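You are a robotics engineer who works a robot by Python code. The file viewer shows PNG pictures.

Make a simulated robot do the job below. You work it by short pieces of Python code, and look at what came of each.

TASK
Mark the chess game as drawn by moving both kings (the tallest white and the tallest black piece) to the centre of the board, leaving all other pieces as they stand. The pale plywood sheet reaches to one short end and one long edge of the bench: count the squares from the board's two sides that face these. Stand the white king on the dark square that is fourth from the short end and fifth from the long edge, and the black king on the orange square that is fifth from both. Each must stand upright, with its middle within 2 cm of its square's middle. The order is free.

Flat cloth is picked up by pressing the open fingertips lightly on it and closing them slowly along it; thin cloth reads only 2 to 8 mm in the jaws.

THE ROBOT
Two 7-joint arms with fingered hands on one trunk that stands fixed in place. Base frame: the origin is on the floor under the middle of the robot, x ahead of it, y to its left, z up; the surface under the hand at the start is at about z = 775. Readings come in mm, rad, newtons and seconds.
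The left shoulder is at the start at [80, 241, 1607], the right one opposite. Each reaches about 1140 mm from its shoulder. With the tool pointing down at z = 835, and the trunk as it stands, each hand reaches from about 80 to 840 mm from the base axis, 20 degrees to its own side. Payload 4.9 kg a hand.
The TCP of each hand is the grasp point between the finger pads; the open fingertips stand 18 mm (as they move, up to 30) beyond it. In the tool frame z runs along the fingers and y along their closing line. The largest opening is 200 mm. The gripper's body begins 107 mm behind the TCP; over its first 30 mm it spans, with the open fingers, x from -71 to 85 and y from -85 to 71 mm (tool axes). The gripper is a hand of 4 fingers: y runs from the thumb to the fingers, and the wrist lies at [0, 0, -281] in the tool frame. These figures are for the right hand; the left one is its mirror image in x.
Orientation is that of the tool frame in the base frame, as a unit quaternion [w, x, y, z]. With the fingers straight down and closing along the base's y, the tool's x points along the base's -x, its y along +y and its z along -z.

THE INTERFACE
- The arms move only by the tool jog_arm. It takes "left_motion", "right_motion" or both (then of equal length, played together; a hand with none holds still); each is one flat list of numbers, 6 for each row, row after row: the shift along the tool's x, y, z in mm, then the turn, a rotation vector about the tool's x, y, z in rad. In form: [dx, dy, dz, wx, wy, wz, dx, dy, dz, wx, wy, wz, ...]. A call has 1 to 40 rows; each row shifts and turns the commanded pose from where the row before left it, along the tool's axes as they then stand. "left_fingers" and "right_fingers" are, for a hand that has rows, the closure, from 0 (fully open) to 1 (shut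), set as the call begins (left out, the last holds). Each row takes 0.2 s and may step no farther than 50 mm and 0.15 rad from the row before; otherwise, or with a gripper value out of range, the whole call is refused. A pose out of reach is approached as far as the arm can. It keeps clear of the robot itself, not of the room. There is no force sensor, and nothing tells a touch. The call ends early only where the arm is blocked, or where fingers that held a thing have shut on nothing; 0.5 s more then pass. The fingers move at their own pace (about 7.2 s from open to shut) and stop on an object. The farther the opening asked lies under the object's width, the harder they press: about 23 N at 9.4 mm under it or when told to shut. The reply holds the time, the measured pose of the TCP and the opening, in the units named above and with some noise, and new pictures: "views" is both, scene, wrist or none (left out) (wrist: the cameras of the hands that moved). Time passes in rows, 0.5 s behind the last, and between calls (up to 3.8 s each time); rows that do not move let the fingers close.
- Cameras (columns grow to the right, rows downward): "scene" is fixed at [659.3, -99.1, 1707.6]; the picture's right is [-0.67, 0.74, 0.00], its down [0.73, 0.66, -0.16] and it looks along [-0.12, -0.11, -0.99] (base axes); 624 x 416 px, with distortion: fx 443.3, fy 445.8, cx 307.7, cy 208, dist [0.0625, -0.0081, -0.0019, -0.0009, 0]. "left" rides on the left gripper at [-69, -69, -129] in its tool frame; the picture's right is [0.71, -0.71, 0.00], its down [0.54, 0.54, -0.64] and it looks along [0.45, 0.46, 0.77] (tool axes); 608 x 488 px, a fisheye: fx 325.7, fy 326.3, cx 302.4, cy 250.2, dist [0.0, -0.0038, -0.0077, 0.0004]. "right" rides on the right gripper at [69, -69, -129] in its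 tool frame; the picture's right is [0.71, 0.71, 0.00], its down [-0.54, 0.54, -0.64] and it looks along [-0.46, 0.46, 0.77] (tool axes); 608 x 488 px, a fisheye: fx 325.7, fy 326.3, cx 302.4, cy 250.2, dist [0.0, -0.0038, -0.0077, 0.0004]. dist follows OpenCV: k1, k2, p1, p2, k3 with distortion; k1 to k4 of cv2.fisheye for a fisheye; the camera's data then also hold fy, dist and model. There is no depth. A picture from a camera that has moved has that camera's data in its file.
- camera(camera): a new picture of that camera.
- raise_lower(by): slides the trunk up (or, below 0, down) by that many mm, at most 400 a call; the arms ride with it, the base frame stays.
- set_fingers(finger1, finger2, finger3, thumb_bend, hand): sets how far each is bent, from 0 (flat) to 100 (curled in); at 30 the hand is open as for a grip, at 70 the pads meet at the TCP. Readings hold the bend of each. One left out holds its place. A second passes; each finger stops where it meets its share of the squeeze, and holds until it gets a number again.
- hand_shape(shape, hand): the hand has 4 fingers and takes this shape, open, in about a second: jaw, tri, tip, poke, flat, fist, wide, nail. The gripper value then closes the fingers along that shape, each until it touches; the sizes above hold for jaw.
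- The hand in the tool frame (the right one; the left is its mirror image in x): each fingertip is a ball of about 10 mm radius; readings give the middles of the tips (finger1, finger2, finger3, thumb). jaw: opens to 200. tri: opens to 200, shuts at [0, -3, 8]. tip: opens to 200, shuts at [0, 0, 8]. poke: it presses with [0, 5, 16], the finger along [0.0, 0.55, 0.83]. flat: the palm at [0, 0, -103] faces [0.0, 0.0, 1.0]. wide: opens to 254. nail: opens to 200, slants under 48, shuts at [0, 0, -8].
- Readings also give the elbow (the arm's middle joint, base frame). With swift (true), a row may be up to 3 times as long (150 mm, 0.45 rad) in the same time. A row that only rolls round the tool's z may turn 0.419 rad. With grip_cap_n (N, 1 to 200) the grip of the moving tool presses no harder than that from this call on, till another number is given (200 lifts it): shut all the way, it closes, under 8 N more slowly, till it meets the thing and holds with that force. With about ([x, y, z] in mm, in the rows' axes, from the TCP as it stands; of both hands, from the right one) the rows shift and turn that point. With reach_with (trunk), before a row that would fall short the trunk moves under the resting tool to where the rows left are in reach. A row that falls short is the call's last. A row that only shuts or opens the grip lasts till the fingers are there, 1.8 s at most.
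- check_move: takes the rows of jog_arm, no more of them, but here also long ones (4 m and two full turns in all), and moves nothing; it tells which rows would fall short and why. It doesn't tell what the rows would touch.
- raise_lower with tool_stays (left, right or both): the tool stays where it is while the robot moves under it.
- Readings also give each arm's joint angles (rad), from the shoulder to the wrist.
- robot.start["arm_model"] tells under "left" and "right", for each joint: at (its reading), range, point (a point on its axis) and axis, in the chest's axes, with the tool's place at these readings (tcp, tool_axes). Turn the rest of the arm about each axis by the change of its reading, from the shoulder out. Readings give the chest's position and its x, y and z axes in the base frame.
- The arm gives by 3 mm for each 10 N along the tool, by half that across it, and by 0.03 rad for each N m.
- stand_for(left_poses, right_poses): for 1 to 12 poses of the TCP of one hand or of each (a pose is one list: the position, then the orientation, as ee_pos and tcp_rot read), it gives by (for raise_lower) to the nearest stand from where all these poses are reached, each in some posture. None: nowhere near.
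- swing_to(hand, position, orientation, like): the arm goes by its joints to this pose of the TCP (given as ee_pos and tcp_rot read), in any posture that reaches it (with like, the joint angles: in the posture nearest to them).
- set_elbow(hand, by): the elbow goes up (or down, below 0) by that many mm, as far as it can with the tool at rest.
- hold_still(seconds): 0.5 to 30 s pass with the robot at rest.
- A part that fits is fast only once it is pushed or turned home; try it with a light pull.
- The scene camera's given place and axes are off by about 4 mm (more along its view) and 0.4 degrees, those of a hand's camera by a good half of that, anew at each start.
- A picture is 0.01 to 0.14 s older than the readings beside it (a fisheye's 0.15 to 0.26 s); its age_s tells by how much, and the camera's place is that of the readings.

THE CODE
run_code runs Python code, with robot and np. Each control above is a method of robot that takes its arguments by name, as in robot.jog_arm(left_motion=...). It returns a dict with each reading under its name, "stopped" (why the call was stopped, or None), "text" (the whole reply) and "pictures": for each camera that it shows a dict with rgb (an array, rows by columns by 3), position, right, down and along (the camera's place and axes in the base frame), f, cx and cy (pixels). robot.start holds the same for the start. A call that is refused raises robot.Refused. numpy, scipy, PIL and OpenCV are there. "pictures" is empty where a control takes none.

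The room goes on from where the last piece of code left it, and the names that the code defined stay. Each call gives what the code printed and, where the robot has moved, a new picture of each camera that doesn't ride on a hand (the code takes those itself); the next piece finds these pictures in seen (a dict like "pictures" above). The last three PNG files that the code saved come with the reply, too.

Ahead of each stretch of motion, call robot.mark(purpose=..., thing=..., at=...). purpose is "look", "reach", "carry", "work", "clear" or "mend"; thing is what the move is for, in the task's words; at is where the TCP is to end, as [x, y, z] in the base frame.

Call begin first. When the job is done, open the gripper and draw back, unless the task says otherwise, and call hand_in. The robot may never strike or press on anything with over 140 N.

Request:
begin()

```text
The code runs in /workdir/runs/start0.
time_s: 0.0
left_ee_pos: [567.4, 151.6, 1022.0]
left_tcp_rot: [-0.001, 0.0, 1.0, 0.0]
left_width: 199.8
left_shape: jaw
left_bend: [30.0, 30.0, 30.0, 30.0]
left_fingertips: [[-110.4, 0.1, 7.3], [0.9, 110.2, 8.1], [110.4, 0.0, 8.0], [-0.3, -110.2, 7.6]]
left_joint angles: [-0.106, 0.133, -0.08, 1.874, 0.01, -2.005, 1.761]
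left_elbow: [177.8, 229.4, 1166.7]
right_ee_pos: [549.1, -455.9, 991.4]
right_tcp_rot: [-0.001, 0.0, 1.0, 0.0]
right_width: 200.0
right_shape: jaw
right_bend: [30.0, 30.0, 30.0, 30.0]
right_fingertips: [[109.9, -0.8, 7.9], [-0.1, 108.9, 8.0], [-108.7, 0.5, 7.6], [0.3, -109.8, 8.1]]
right_joint angles: [0.272, 0.159, 0.178, 1.765, -0.028, -1.918, -2.03]
right_elbow: [183.9, -277.6, 1173.2]
trunk travel left (down, up): [-625.0, 215.0]
chest position: [6.0, -1.3, 1605.5]
chest axes: [[1.0, -0.0002, -0.0032], [0.0002, 1.0, 0.0008], [0.0032, -0.0008, 1.0]]
at 0 s; pictures: scene
```

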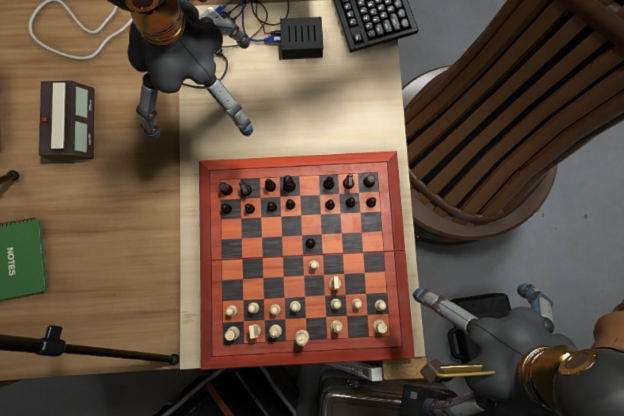

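```python
from PIL import Image
import cv2, json
print({k:(v if k not in('pictures','text') else '') for k,v in robot.start.items()})
r=robot.camera(camera='scene'); print(r.keys()); 
S=r['pictures']['scene']; print({k:v for k,v in S.items() if k!='rgb'})
im=Image.fromarray(S['rgb']); im.resize((1872,1248),Image.LANCZOS).save('s.png')
L=robot.camera(camera='left')['pictures']['left']; R=robot.camera(camera='right')['pictures']['right']
print({k:v for k,v in L.items() if k!='rgb'});print({k:v for k,v in R.items() if k!='rgb'})
Image.fromarray(L['rgb']).resize((1216,976),Image.LANCZOS).save('l.png');Image.fromarray(R['rgb']).resize((1216,976),Image.LANCZOS).save('r.png')
```

```text
{'stopped': None, 'text': '', 'time_s': 0.0, 'left_ee_pos': [567.4, 151.6, 1022.0], 'left_tcp_rot': [-0.001, 0.0, 1.0, 0.0], 'left_width': 199.8, 'left_shape': 'jaw', 'left_bend': [30.0, 30.0, 30.0, 30.0], 'left_fingertips': [[-110.4, 0.1, 7.3], [0.9, 110.2, 8.1], [110.4, 0.0, 8.0], [-0.3, -110.2, 7.6]], 'left_joint angles': [-0.106, 0.133, -0.08, 1.874, 0.01, -2.005, 1.761], 'left_elbow': [177.8, 229.4, 1166.7], 'right_ee_pos': [549.1, -455.9, 991.4], 'right_tcp_rot': [-0.001, 0.0, 1.0, 0.0], 'right_width': 200.0, 'right_shape': 'jaw', 'right_bend': [30.0, 30.0, 30.0, 30.0], 'right_fingertips': [[109.9, -0.8, 7.9], [-0.1, 108.9, 8.0], [-108.7, 0.5, 7.6], [0.3, -109.8, 8.1]], 'right_joint angles': [0.272, 0.159, 0.178, 1.765, -0.028, -1.918, -2.03], 'right_elbow': [183.9, -277.6, 1173.2], 'trunk travel left (down, up)': [-625.0, 215.0], 'chest position': [6.0, -1.3, 1605.5], 'chest axes': [[1.0, -0.0002, -0.0032], [0.0002, 1.0, 0.0008], [0.0032, -0.0008, 1.0]], 'pictures': '', 'arm_model': {'left': {'at': [-0.10681, 0.13195, -0.08046, 1.87536, 0.01117, -2.00451, 1.76174], 'range': [[-1.8675, 1.8675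], [-1.15192, 2.16421], [-2.56563, 2.56563], [0.03491, 2.56563], [-2.86234, 2.86234], [-2.00713, 2.00713], [-3.00197, 3.00197]], 'point': [[74.4, 242.3, 110.5], [74.8, 242.2, 0.2], [92.8, 240.3, -132.7], [175.0, 228.0, -437.4], [309.8, 202.3, -418.6], [559.2, 154.0, -299.2], [559.6, 154.0, -369.2]], 'axis': [[-0.0032, 0.0008, 1.0], [-0.1065, -0.9943, 0.0005], [-0.1341, 0.0148, 0.9909], [-0.1854, -0.9826, -0.0104], [-0.8885, 0.1721, -0.4254], [-0.1901, -0.9818, -0.0002], [-0.0056, 0.0008, 1.0]], 'slides': [False, False, False, False, False, False, False], 'tcp': [560.8, 153.8, -579.9], 'tool_axes': [[-1.0, 0.0002, -0.0056], [0.0002, 1.0, -0.0008], [0.0056, -0.0008, -1.0]]}, 'right': {'at': [0.27245, 0.15795, 0.17855, 1.7647, -0.0288, -1.91829, -2.02912], 'range': [[-1.8675, 1.8675], [-1.15192, 2.16421], [-2.56563, 2.56563], [0.03491, 2.56563], [-2.86234, 2.86234], [-2.00713, 2.00713], [-3.00197, 3.00197]], 'point': [[74.4, -239.5, 110.9], [74.8, -239.6, 0.6], [95.6, -245.4, -131.8], [180.8, -276.8, -434.3], [305.3, -337.0, -427.5], [541.4, -453.7, -330.5], [541.8, -453.8, -400.5]], 'axis': [[0.0032, -0.0008, -1.0], [-0.2691, -0.9631, -0.0001], [0.1548, -0.0431, -0.987], [-0.4336, -0.9007, -0.0286], [0.8412, -0.4159, 0.3454], [-0.4427, -0.8967, -0.0016], [0.0054, -0.0009, -1.0]], 'slides': [False, False, False, False, False, False, False], 'tcp': [542.9, -454.0, -611.2], 'tool_axes': [[-1.0, 0.0002, -0.0054], [0.0002, 1.0, -0.0009], [0.0054, -0.0009, -1.0]]}}}
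dict_keys(['stopped', 'text', 'taken', 'pictures'])
{'position': array([ 659.3,  -99.1, 1707.6]), 'right': array([-0.6706,  0.7418,  0.    ]), 'down': array([ 0.7325,  0.6623, -0.1573]), 'along': array([-0.1167, -0.1055, -0.9876]), 'f': 443.3, 'cx': 307.7, 'cy': 208.0, 'fy': 445.8, 'dist': array([ 0.0625, -0.0081, -0.0019, -0.0009,  0.    ]), 'model': 'radial', 'age_s': 0.031}
{'position': array([ 637.9,   82.4, 1152.8]), 'right': array([-7.083e-01, -7.059e-01, -2.000e-04]), 'down': array([-0.5402,  0.5419,  0.6438]), 'along': array([-0.4543,  0.4561, -0.7652]), 'f': 325.7, 'cx': 302.4, 'cy': 250.2, 'fy': 326.3, 'dist': array([ 0.    , -0.0038, -0.0077,  0.0004]), 'model': 'fisheye', 'age_s': 0.218}
{'position': array([ 480.2, -524.8, 1120.9]), 'right': array([-0.7081,  0.7061,  0.0009]), 'down': array([0.5407, 0.5415, 0.6438]), 'along': array([ 0.4541,  0.4563, -0.7653]), 'f': 325.7, 'cx': 302.4, 'cy': 250.2, 'fy': 326.3, 'dist': array([ 0.    , -0.0038, -0.0077,  0.0004]), 'model': 'fisheye', 'age_s': 0.221}
at 0 s; pictures: s.png, l.png, r.png
```

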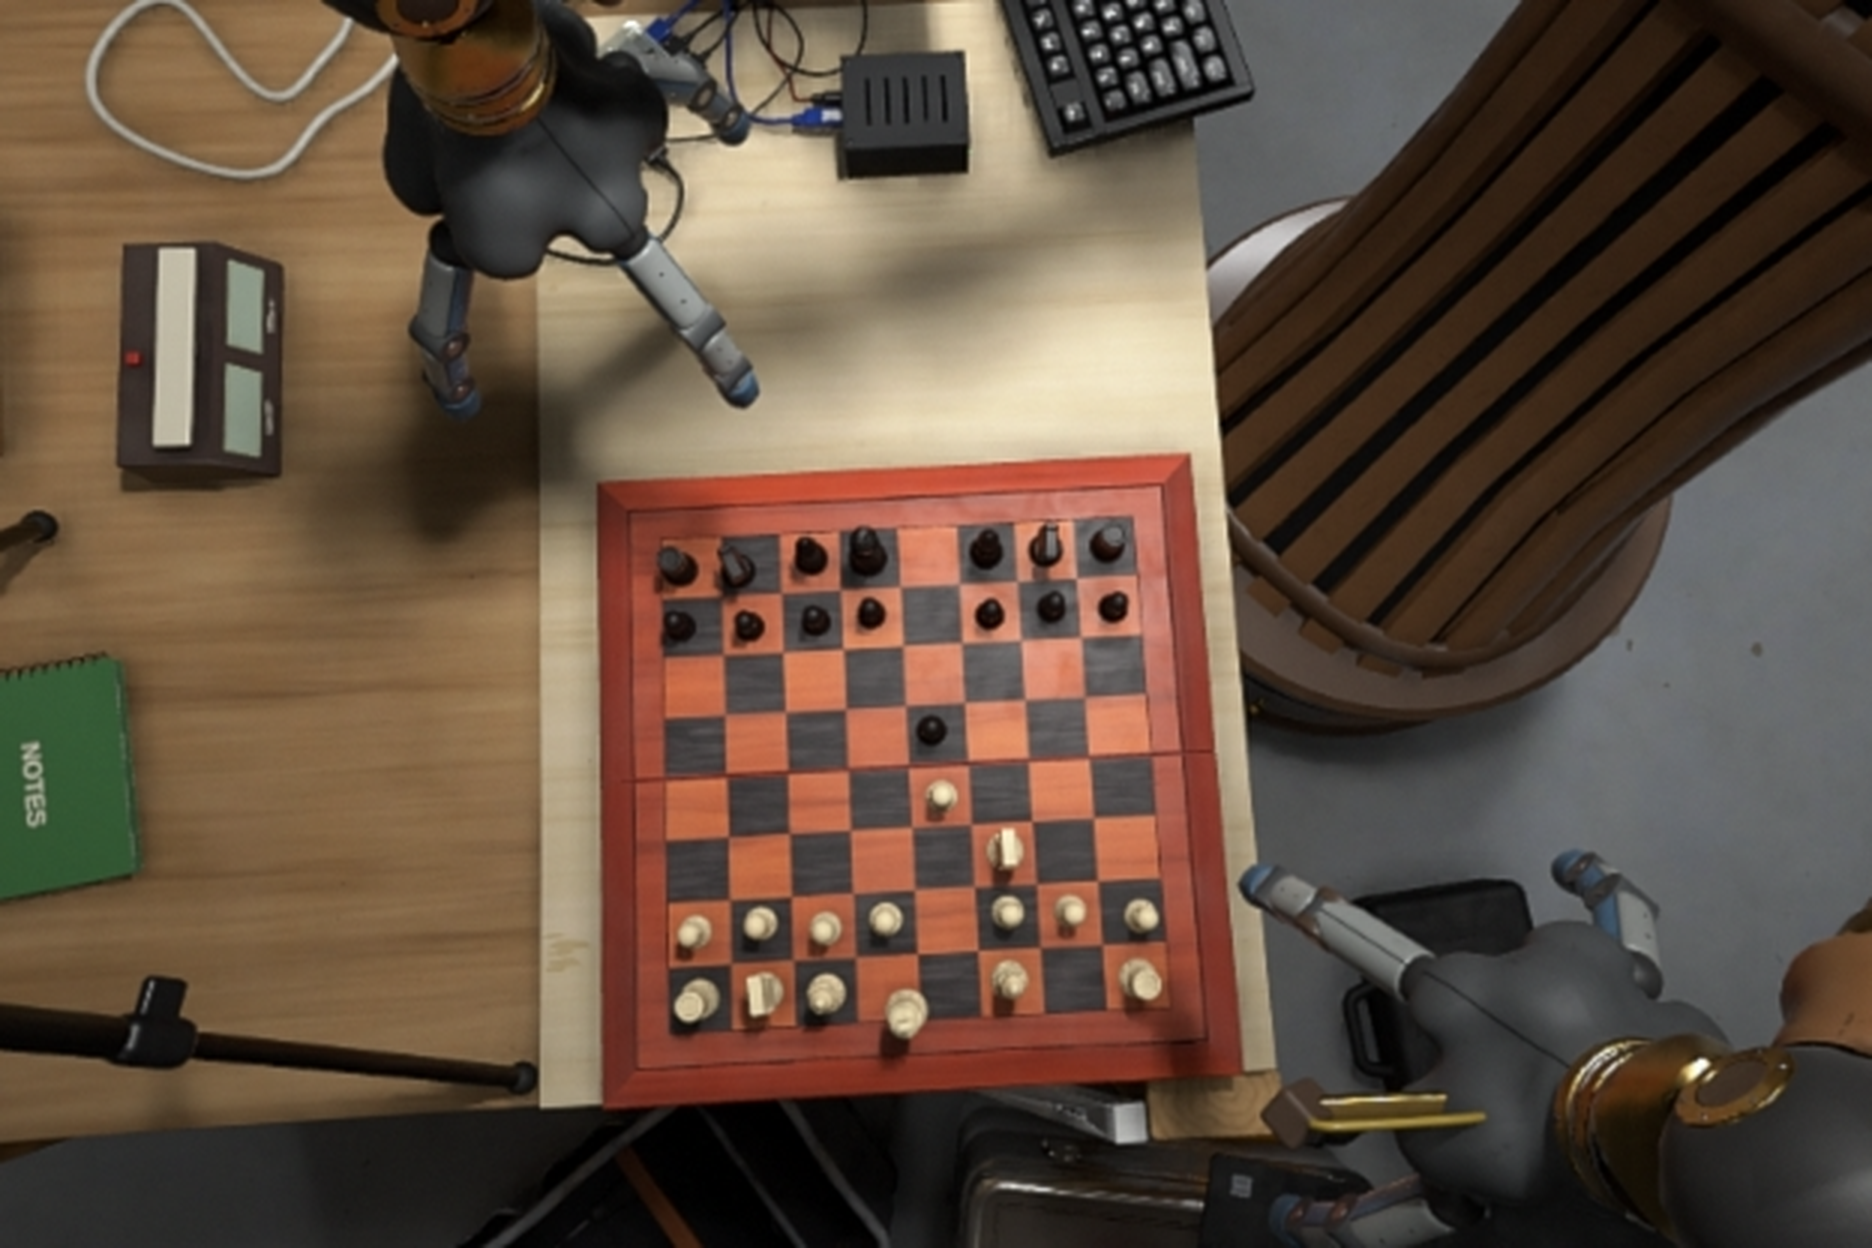

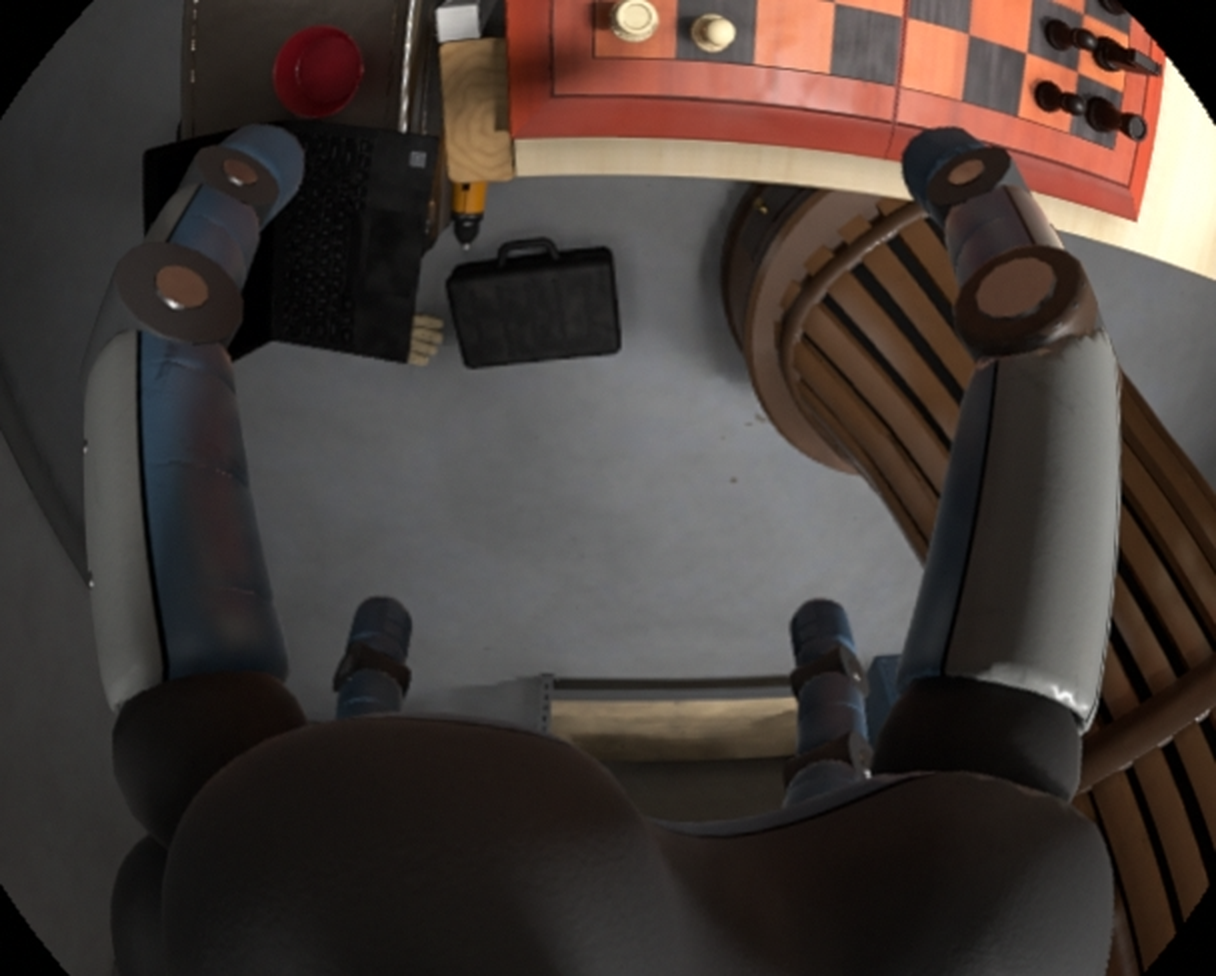

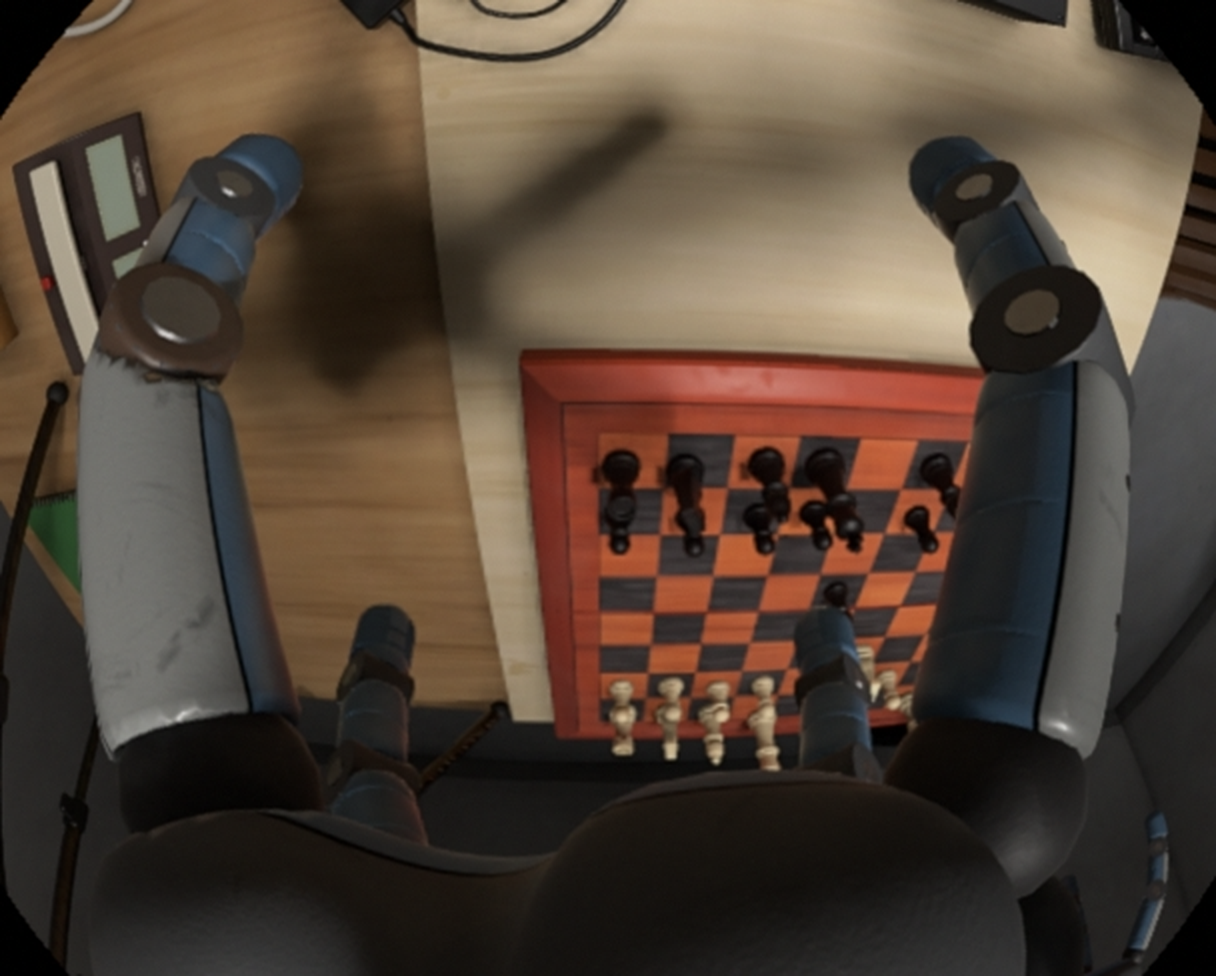

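```python
from scipy.spatial.transform import Rotation as Rot
from scipy.optimize import least_squares
def Kmat(P): return np.array([[P['f'],0,P['cx']],[0,P['fy'],P['cy']],[0,0,1.]])
def Rc(P):
    M=np.array([P['right'],P['down'],P['along']],float); u,s,vt=np.linalg.svd(M); return u@vt
def proj(P,X):
    X=np.atleast_2d(np.array(X,float)); Xc=(X-P['position'])@Rc(P).T
    if P['model']=='fisheye':
        r=np.hypot(Xc[:,0],Xc[:,1]); th=np.arctan2(r,Xc[:,2]); k=P['dist']
        td=th*(1+k[0]*th**2+k[1]*th**4+k[2]*th**6+k[3]*th**8)
        return np.c_[P['f']*td*Xc[:,0]/r+P['cx'],P['fy']*td*Xc[:,1]/r+P['cy']]
    return cv2.projectPoints(Xc,np.zeros(3),np.zeros(3),Kmat(P),np.array(P['dist']))[0].reshape(-1,2)
def ray(P,uv):
    uv=np.array(uv,float).reshape(-1,1,2)
    if P['model']=='fisheye': n=cv2.fisheye.undistortPoints(uv,Kmat(P),np.array(P['dist']))
    else: n=cv2.undistortPoints(uv,Kmat(P),np.array(P['dist']))
    n=n.reshape(-1,2); d=np.c_[n,np.ones(len(n))]@Rc(P); return d/np.linalg.norm(d,axis=1)[:,None]
def onz(P,uv,z):
    d=ray(P,uv); return P['position']+d*((z-P['position'][2])/d[:,2])[:,None]
def tri(obs):
    A=np.zeros((3,3));b=np.zeros(3)
    for P,uv in obs:
        d=ray(P,uv)[0];M=np.eye(3)-np.outer(d,d);A+=M;b+=M@P['position']
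    X=np.linalg.solve(A,b); return X,[np.round(proj(P,X)[0]-uv,1) for P,uv in obs]
def crop(P,box,s,name,gamma=1.0):
    a=P['rgb'][box[1]:box[3],box[0]:box[2]].astype(float)/255
    a=(np.clip(a,0,1)**gamma*255).astype(np.uint8)
    Image.fromarray(a).resize((a.shape[1]*s,a.shape[0]*s),Image.BICUBIC).save(name)
def avgpic(cam,n=6):
    Ps=[robot.camera(camera=cam)['pictures'][cam] for i in range(n)]
    P=dict(Ps[-1]); P['rgb']=np.mean([p['rgb'].astype(float) for p in Ps],0).round().astype(np.uint8)
    for k in('position','right','down','along'): P[k]=np.mean([p[k] for p in Ps],0)
    return P
S0=avgpic('scene');L0=avgpic('left');R0=avgpic('right')
u3=lambda x,y:((x+.5)/3-.5,(y+.5)/3-.5); u2=lambda x,y:((x+.5)/2-.5,(y+.5)/2-.5)
print(tri([(S0,u3(598,483)),(R0,u2(522,352))]))
print(tri([(S0,u3(661,539)),(R0,u2(599,434))]))
print(tri([(S0,u3(1190,454)),(L0,u2(1138,219))]))
print(tri([(S0,u3(1169,1008)),(L0,u2(594,57))]))
crop(S0,(190,140,430,380),6,'s.png',0.8);crop(R0,(280,200,500,400),6,'r.png',0.6)
```

```text
(array([ 631.70440198, -437.59205704,  787.99636591]), [array([-0.8,  0.1]), array([ 1.4, -0.3])])
(array([ 632.58917256, -372.94131752,  803.12941904]), [array([-1.4,  0.3]), array([ 2.3, -0.6])])
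(array([ 336.33778234, -141.2888805 ,  788.91162363]), [array([-1.8,  0.4]), array([-0. ,  2.7])])
(array([635.11232568,  90.18845578, 817.61824945]), [array([-0.6,  1.1]), array([2. , 1.4])])
at 0 s; pictures: s.png, r.png
```

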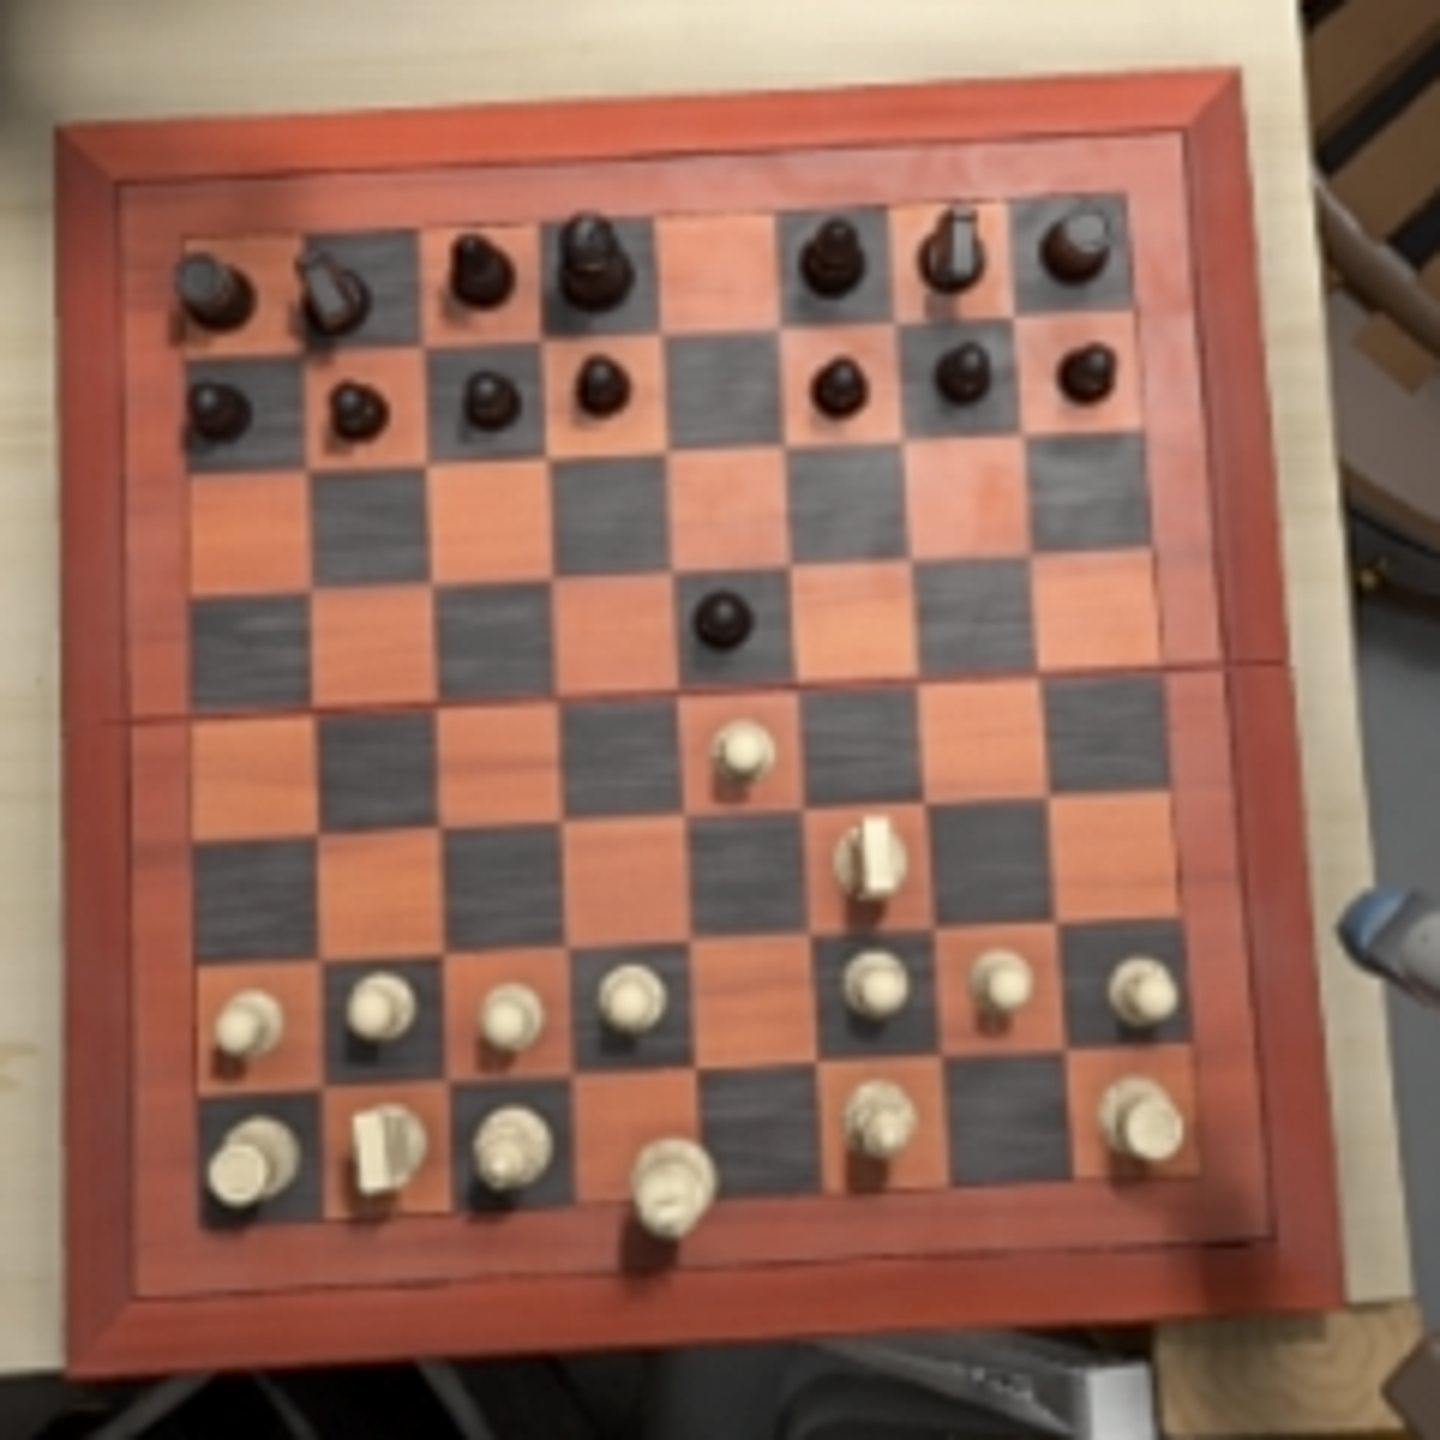

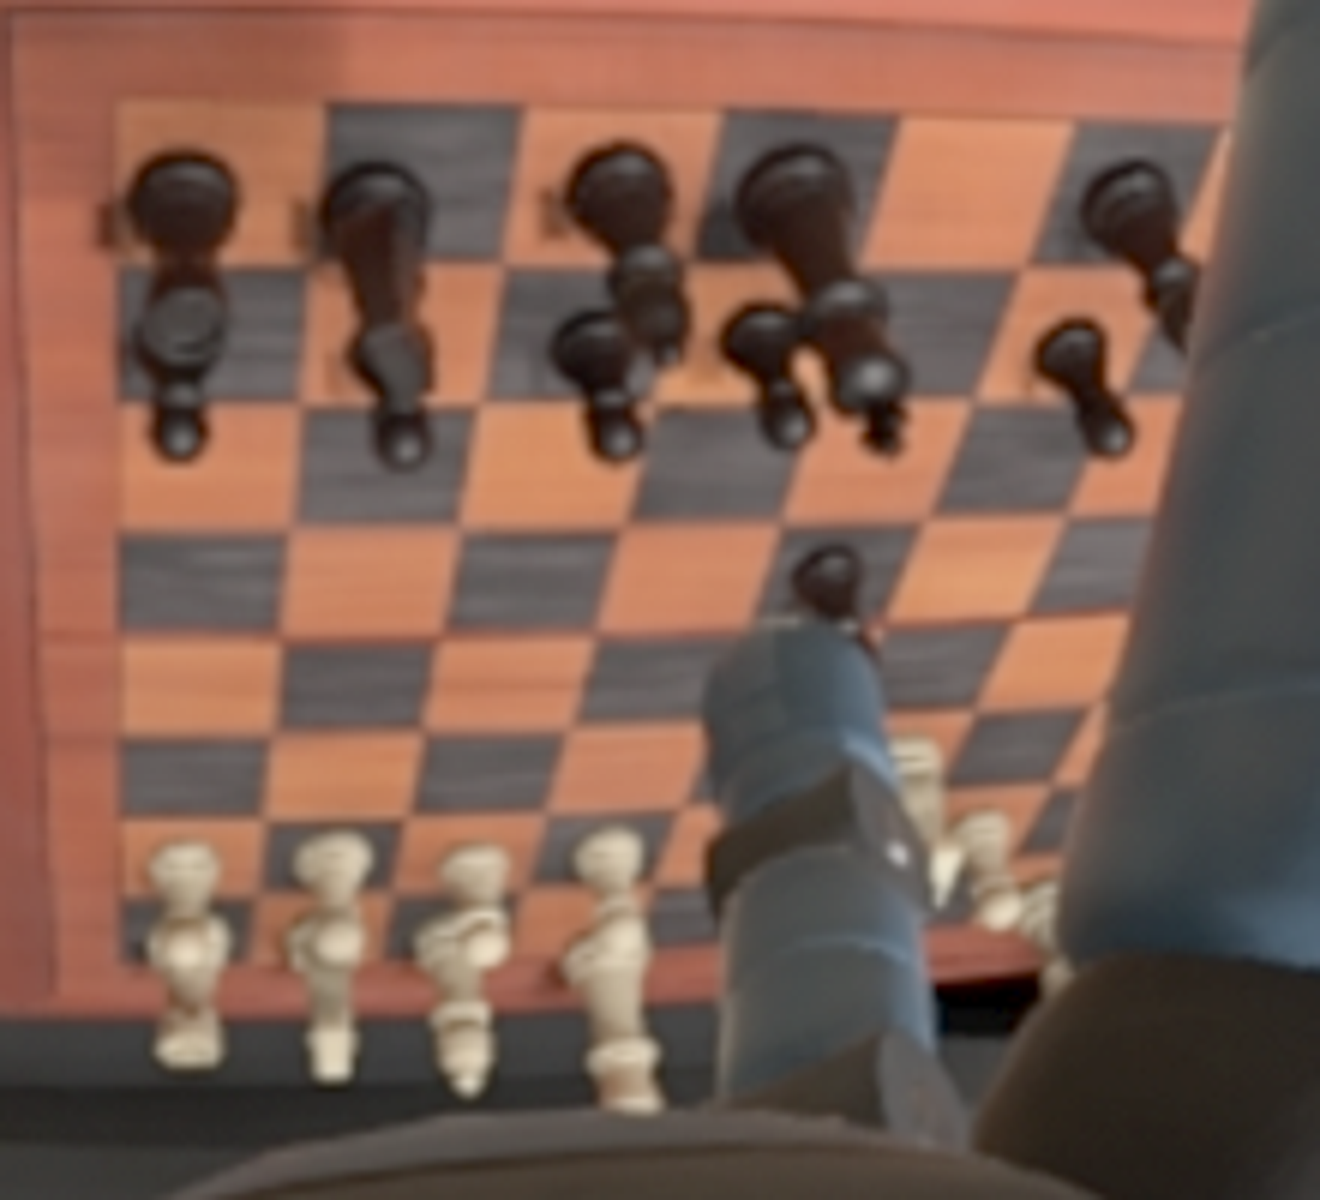

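```python
# board coords: (c,r) corner idx 0..8 ; c to picture right, r to picture down
c6=lambda x,y,o=(190,140),s=6:((x+.5)/s-.5+o[0],(y+.5)/s-.5+o[1])
def bpt(b,c,r,h=0):
    x,y,z,a,q=b[:5]; ec=np.array([np.cos(a),np.sin(a),0]); er=np.array([np.sin(a),-np.cos(a),0])
    c=np.atleast_1d(c).astype(float);r=np.atleast_1d(r).astype(float)
    return np.array([x,y,z+h])+q*((c-4)[:,None]*ec+(r-4)[:,None]*er)
def refine(P,uv,w=4):
    g=P['rgb'][...,0].astype(np.float32)*.6+P['rgb'][...,1].astype(np.float32)*.4
    s=4;G=cv2.resize(g,None,fx=s,fy=s,interpolation=cv2.INTER_CUBIC)
    p=((np.array(uv)+.5)*s-.5).astype(np.float32).reshape(-1,1,2)
    p=cv2.cornerSubPix(G,p,(w*s,w*s),(-1,-1),(3,60,.001))
    return (p.reshape(-1,2)+.5)/s-.5
def homo(P,cr,uv):
    X=onz(P,uv,800)[:,:2];H=cv2.findHomography(np.array(cr,float),X)[0]
    return lambda cr2:proj(P,np.c_[cv2.perspectiveTransform(np.array(cr2,float).reshape(-1,1,2),H).reshape(-1,2),np.full(len(cr2),800)])
hS=homo(S0,[(0,0),(8,0),(8,8),(0,8)],[c6(183,238),c6(1127,192),c6(1199,1176),c6(200,1226)])
o=(280,200)
hR=homo(R0,[(0,0),(5,1),(6,4),(1,6),(3,5)],[c6(118,102,o),c6(1027,270,o),c6(1010,622,o),c6(266,819,o),c6(566,728,o)])
hL=homo(L0,[(8,8),(8,4),(7,4),(7,5),(8,2),(7,3),(8,6)],[u2(594,57),u2(899,84),u2(905,18),u2(835,6),u2(1019,116),u2(970,35),u2(754,64)])
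crS=[(c,r) for c in range(1,8) for r in range(1,8)]
crR=[(1,1),(2,1),(5,1),(1,2),(2,2),(5,2),(1,3),(2,3),(3,3),(4,3),(5,3),(6,3),(1,4),(2,4),(3,4),(6,4),(1,5),(2,5),(3,5),(6,5),(1,6),(2,6),(3,6)]
crL=[(7,3),(7,4),(7,2)]
obs={'scene':[(S0,crS,refine(S0,hS(crS)))],'right':[(R0,crR,refine(R0,hR(crR)))],'left':[(L0,crL+[(8,8),(8,6),(8,4)],np.r_[refine(L0,hL(crL)),[u2(594,57),u2(754,64),u2(899,84)]])]}
def corr(P,d):
    Q=dict(P);M=Rc(P);Q['position']=P['position']+M.T@d[:3];M2=Rot.from_rotvec(d[3:]).as_matrix()@M
    Q['right'],Q['down'],Q['along']=M2;return Q
names=['scene','right','left'];sig={'scene':[3,3,5,.005,.005,.005],'right':[1.7,1.7,2.5,.003,.003,.003],'left':[1.7,1.7,2.5,.003,.003,.003]}
def res(p,pr=False):
    out=[]
    for i,n in enumerate(names):
        d=p[5+6*i:11+6*i];out+=list(d/sig[n])
        for P,cr,uv in obs[n]:
            cr=np.array(cr);e=(proj(corr(P,d),bpt(p,cr[:,0],cr[:,1]))-uv);out+=list(e.ravel()/.4)
            if pr:print(n,np.sqrt((e**2).mean()),abs(e).max(),d.round(4))
    return np.array(out)
p0=np.r_[635,-140,800,np.radians(135),42,np.zeros(18)]
f=least_squares(res,p0,loss='soft_l1');pb=f.x;res(pb,True);print(pb[:5],np.degrees(pb[3]),np.sqrt(np.diag(np.linalg.inv(f.jac.T@f.jac)))[:5])
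```

```text
scene 0.16888877276762243 0.9198311738542202 [-1.4080e+00  1.4770e+00  2.7276e+00  2.8000e-03  4.2000e-03 -1.3000e-03]
right 0.19264608515374718 0.6000284615163309 [ 3.057e-01 -7.253e-01  2.051e-01  3.000e-03  5.000e-04  1.000e-03]
left 0.26830876641941737 0.7760925328235544 [-9.4600e-02  6.9000e-01 -1.3917e+00 -1.0000e-04 -9.0000e-04 -1.0000e-04]
[ 637.22699785 -140.72153591  799.73367788    2.3545806    40.87963639] 134.90753071481868 [1.55025583e+00 1.57607483e+00 2.64506586e+00 2.33100432e-03
 1.85736587e-01]
at 0 s; pictures: none, as the robot has not moved
```

```python
def C(P,n): return corr(P,pb[5+6*names.index(n):11+6*names.index(n)])
Sc,Rcm,Lc=C(S0,'scene'),C(R0,'right'),C(L0,'left')
crop(S0,(260,168,310,218),20,'a.png',0.5);crop(S0,(262,295,322,355),17,'b.png',1.3);crop(R0,(365,215,445,295),13,'c.png',0.5)
ims=[Image.open(n).resize((800,800)) for n in('a.png','b.png','c.png')]
crop(R0,(340,330,400,390),14,'d.png',1);ims.append(Image.open('d.png').resize((800,800)))
W=Image.new('RGB',(1600,1600));[W.paste(m,(800*(i%2),800*(i//2))) for i,m in enumerate(ims)];W.save('w.png')
import os
for n in 'abcd': os.remove(n+'.png')
for nm,a,b in [('bk top',(588,228),(885,440)),('bk base',(597,274),(795,200)),('bb top',(468,243),(667,352)),('bb base',(483,275),(618,195)),('bp head',(601,372),(788,425)),('wb top',(500,1167),(468,1085)),('wk base',(675,1178),(610,968)),('wk collar',(670,1197),(622,1058)),('wp head',(629,1003),(622,935)),('wrook',(238,1177),(190,1050))]:
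    print(nm,tri([(Sc,c6(*a)),(Rcm,c6(*b,o))]))
print(onz(Sc,[u3(521,1077),u3(38,527)],770))
```

```text
bk top (array([ 550.46360747, -257.14701666,  875.5321372 ]), [array([-0.5,  0.3]), array([ 0.8, -0.3])])
bk base (array([ 549.96185943, -257.33691457,  803.81053665]), [array([-0.1,  0.1]), array([ 0.2, -0.1])])
bb top (array([ 576.71287493, -286.74315805,  853.92900166]), [array([-0.1,  0. ]), array([ 0.2, -0. ])])
bb base (array([ 576.82465848, -286.22412707,  804.6802713 ]), [array([-0.2,  0.1]), array([ 0.3, -0.1])])
bp head (array([ 577.27587432, -229.36690247,  831.20097051]), [array([-0.3,  0.2]), array([ 0.5, -0.2])])
wb top (array([782.42041437, -81.60872672, 855.18182162]), [array([-0.1,  0. ]), array([ 0.1, -0. ])])
wk base (array([753.56822161, -36.1703332 , 809.57856816]), [array([-0.1,  0.1]), array([ 0.1, -0. ])])
wk collar (array([755.17662311, -35.6523357 , 841.95060191]), [array([ 0., -0.]), array([-0.,  0.])])
wp head (array([721.10046943, -84.57486322, 831.67738116]), [array([ 0., -0.]), array([-0.1,  0. ])])
wrook (array([ 841.04253503, -140.071077  ,  840.89423656]), [array([ 0.1, -0. ]), array([-0.1,  0. ])])
[[ 961.96677382 -196.42364519  770.        ]
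 [ 921.11746499 -708.58365658  770.        ]]
at 0 s; pictures: w.png
```

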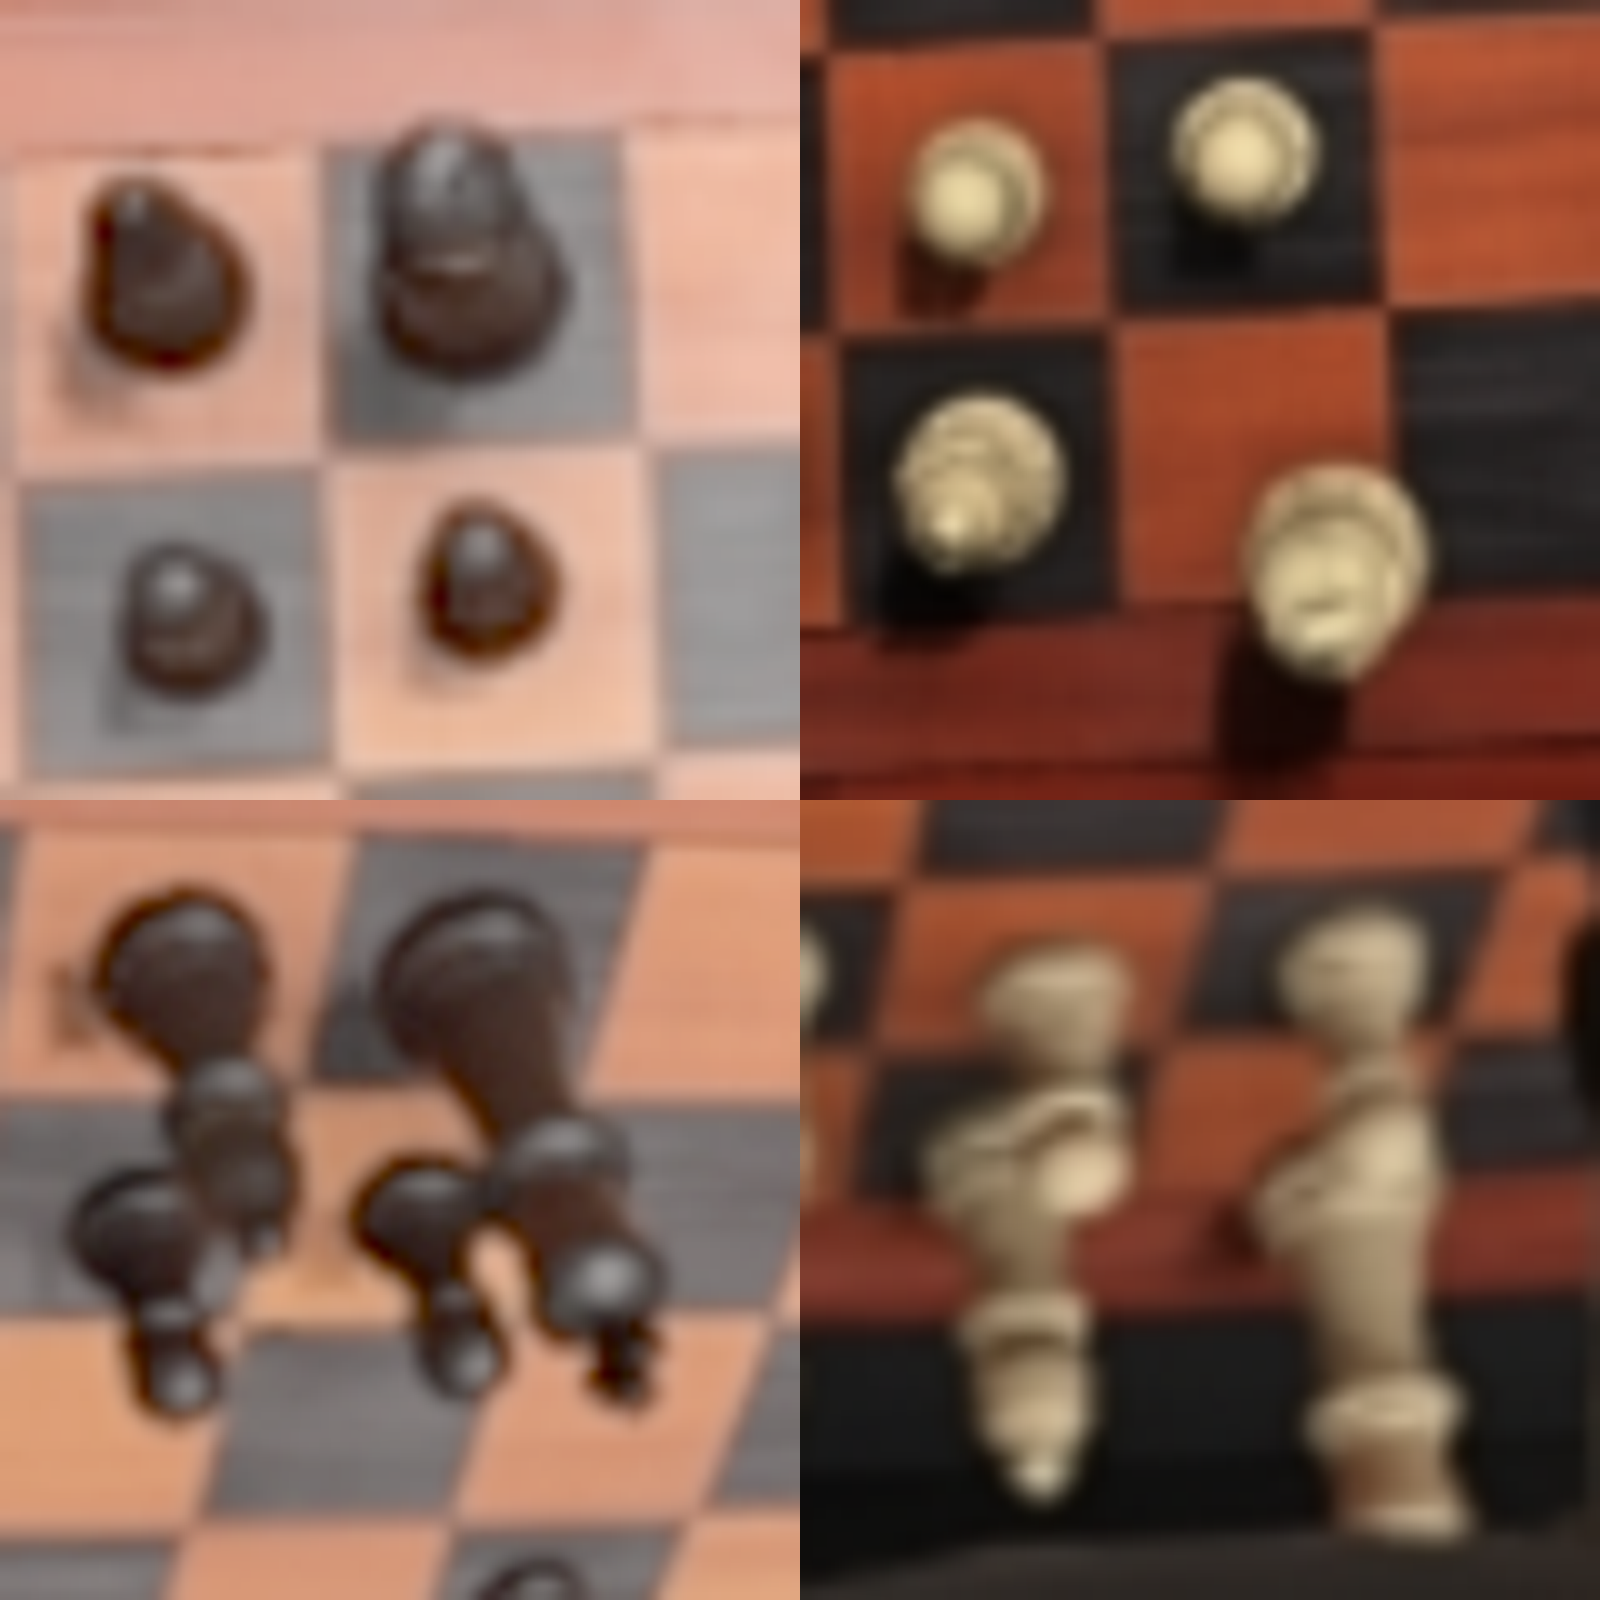

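```python
tB=bpt(pb,3.5,3.5)[0];tW=bpt(pb,3.5,4.5)[0];print(tB,tW)
BK=np.array([550.2,-257.2]);WK=np.array([754.5,-36.])
st=robot.start
def Rtool(r): q=r['right_tcp_rot'];return Rot.from_quat([q[1],q[2],q[3],q[0]]).as_matrix()
pts=np.array([st['right_ee_pos'],[*BK,925],[*BK,862],[*BK,920],[*tB[:2],920],[*tB[:2],862],[*tB[:2],925],[*WK,925],[*WK,862],[*WK,920],[*tW[:2],920],[*tW[:2],862]])
rows=np.c_[np.diff(pts,axis=0)@Rtool(st),np.zeros((len(pts)-1,3))]
print(robot.check_move(right_motion=rows.ravel().tolist())['text'])
print(robot.stand_for(right_poses=[[*p,0,0,1,0] for p in pts[1:].tolist()])['text'])
prof=[(0,13.5),(5,13.5),(12,9),(40,5.5),(43,9.3),(47,6),(61,8.3),(66,3),(73,4),(78,1.5)]
def overlay(P,xy,z0,name,s=12,m=14,gamma=.6,extra=None):
    ring=lambda h,r:np.c_[xy[0]+r*np.cos(np.linspace(0,6.283,40)),xy[1]+r*np.sin(np.linspace(0,6.283,40)),np.full(40,z0+h)]
    U=[proj(P,ring(h,r)) for h,r in prof];A=np.vstack(U);lo=np.maximum((A.min(0)-m).astype(int),0);hi=(A.max(0)+m).astype(int)
    a=((P['rgb'][lo[1]:hi[1],lo[0]:hi[0]]/255.)**gamma*255).astype(np.uint8);a=cv2.resize(a,None,fx=s,fy=s,interpolation=cv2.INTER_CUBIC);b=a.copy()
    for u in U: cv2.polylines(b,[((u-lo+.5)*s).astype(np.int32)],True,(0,255,0),1)
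    if extra is not None:
        for X in extra:
            v=X-P['position'];v/=np.linalg.norm(v);e1=np.cross(v,[0,0,1]);e1/=np.linalg.norm(e1);e2=np.cross(v,e1);t=np.linspace(0,6.283,40)[:,None]
            cv2.polylines(b,[((proj(P,X+10*(np.cos(t)*e1+np.sin(t)*e2))-lo+.5)*s).astype(np.int32)],True,(255,255,0),1)
    Image.fromarray(np.hstack([a,b])).save(name)
overlay(Rcm,BK,800,'a.png');overlay(Rcm,WK,800,'b.png',gamma=1)
```

```text
[ 637.18034624 -169.62776636  799.73367788] [ 666.13322831 -140.76818752  799.73367788]
every row is in reach
right fingertips at the last pose, as now bent (base frame): [[557.0, -140.0, 855.0], [666.0, -31.0, 855.0], [775.0, -140.0, 855.0], [666.0, -250.0, 855.0]]
by: -400.0
at 0 s; pictures: scene, a.png, b.png
```

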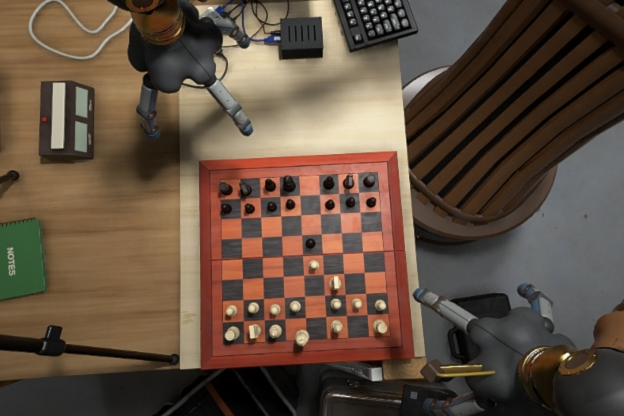

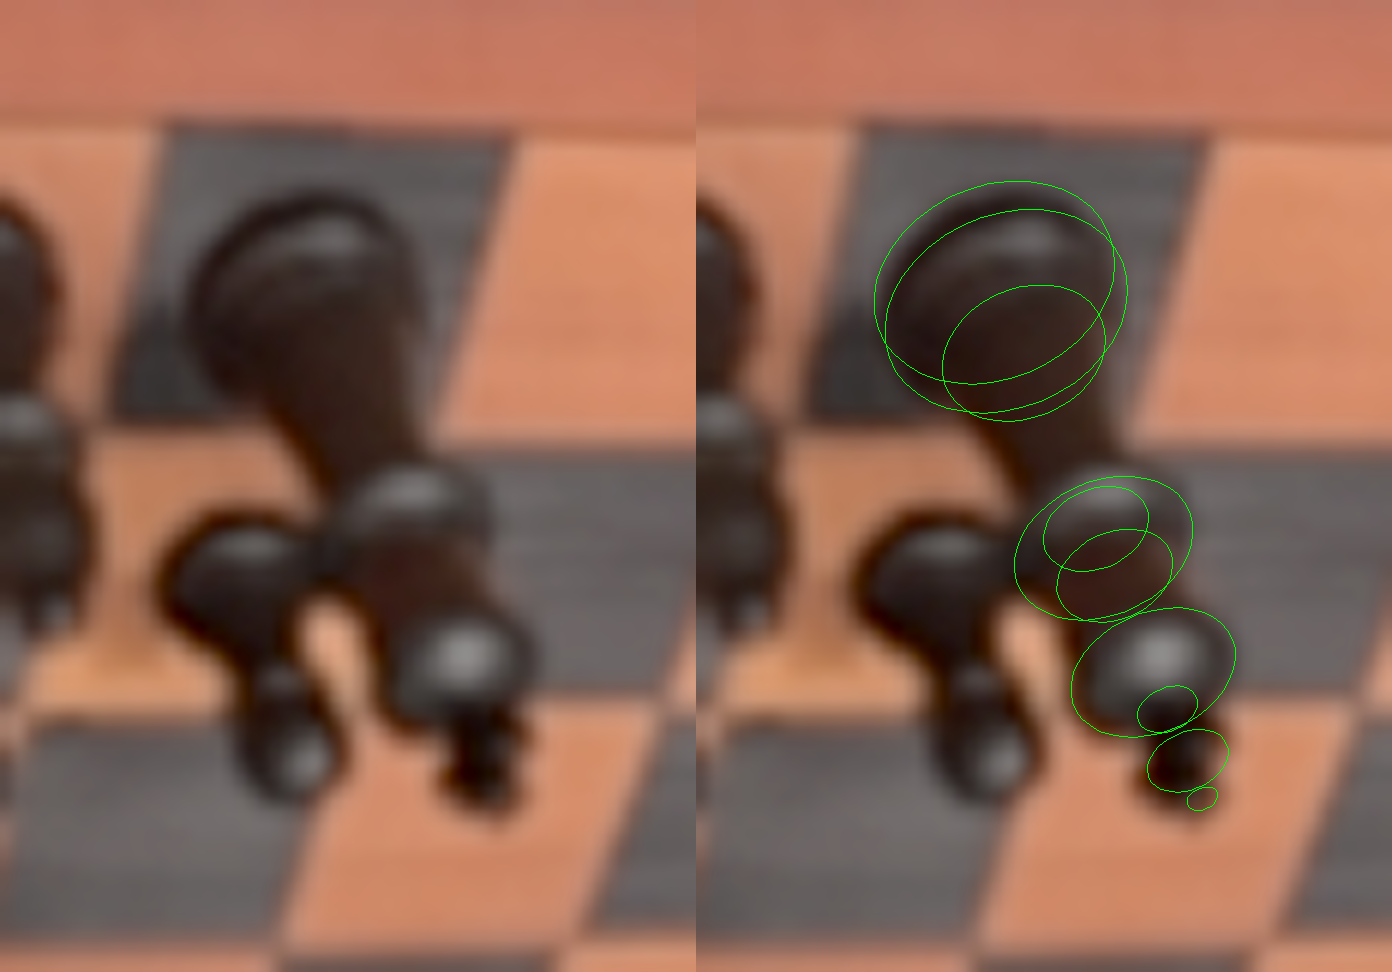

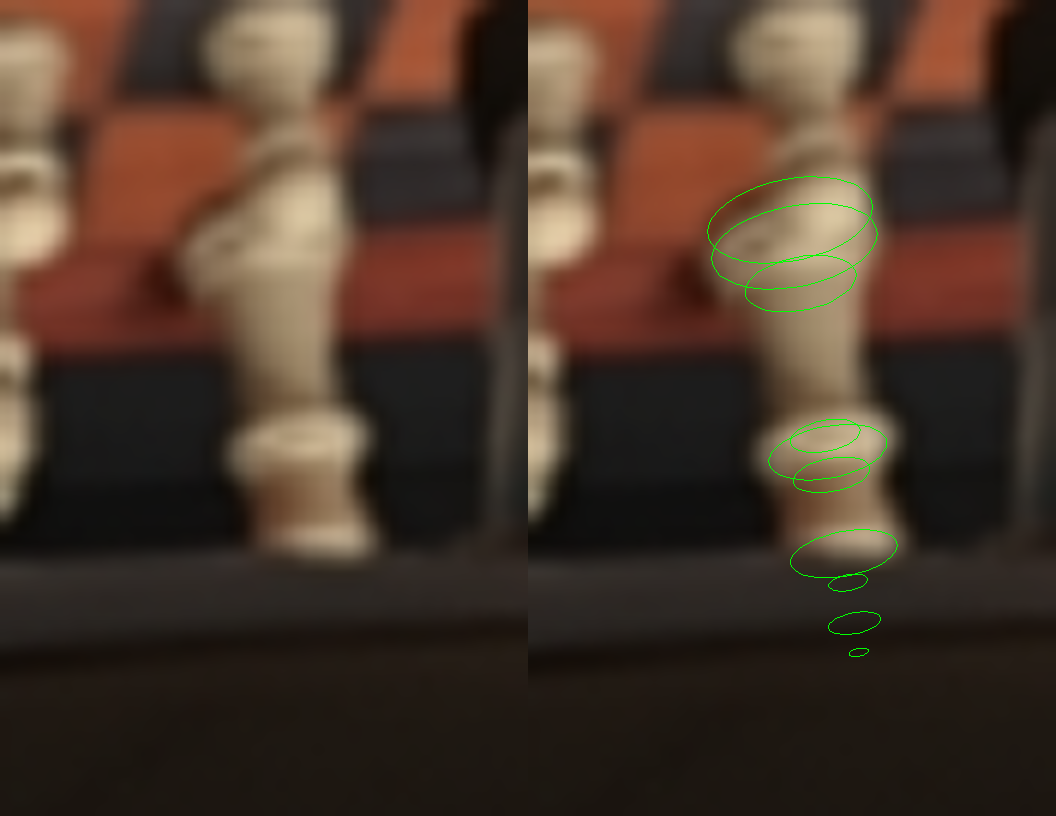

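```python
cur=st;cmd=np.array(st['right_ee_pos'],float)
Rdown=np.diag([-1.,1,-1])
def show(r):
    print({k:r[k] for k in('stopped','time_s','right_ee_pos','right_tcp_rot','right_width','right_bend','right_fingertips','right_joint angles','chest position') if k in r})
def play(path,fing=None,cap=None,views='none'):
    global cur,cmd
    P=np.vstack([cmd,path]);rows=np.c_[np.diff(P,axis=0)@Rdown,np.zeros((len(path),3))]
    kw={}
    if fing is not None:kw['right_fingers']=fing
    if cap is not None:kw['grip_cap_n']=cap
    cur=robot.jog_arm(right_motion=rows.ravel().tolist(),views=views,**kw);cmd=P[-1].copy();show(cur);return cur
def ease(n): t=np.arange(1,n+1)/n;return t*t*(3-2*t)
def line(to,n): return cmd+ease(n)[:,None]*(np.array(to,float)-cmd)
def tips(r): return np.array(r['right_ee_pos'])+np.array(r['right_fingertips'])@Rtool(r).T
goal=[*BK,915]
robot.mark(purpose='reach',thing='black king',at=[float(v) for v in goal])
p=line(goal,25);t=np.arange(1,26)/25;p[:,2]=cmd[2]+(915-cmd[2])*ease(25)**2
play(p,fing=0.79)
R1=avgpic('right');Image.fromarray(R1['rgb']).resize((1216,976),Image.LANCZOS).save('r.png')
overlay(C(R1,'right'),BK,800,'a.png',s=6,m=45,extra=tips(cur));print(tips(cur))
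```

```text
{'stopped': None, 'time_s': 8.8, 'right_ee_pos': [549.9, -257.1, 915.6], 'right_tcp_rot': [-0.001, 0.0, 1.0, 0.0], 'right_width': 41.3, 'right_bend': [62.0, 62.0, 62.0, 62.0], 'right_fingertips': [[29.6, -0.3, 8.0], [0.3, 30.1, 7.3], [-29.5, 0.3, 7.5], [0.7, -31.3, 7.2]], 'right_joint angles': [0.037, 0.028, -0.003, 1.731, 0.002, -1.759, -1.602], 'chest position': [4.7, 0.6, 1605.7]}
[[ 520.28405922 -257.4         907.65921594]
 [ 549.58540061 -227.          908.3006146 ]
 [ 579.38494102 -256.8         908.04101506]
 [ 549.18560141 -288.4         908.4014144 ]]
at 9 s; pictures: scene, r.png, a.png
```

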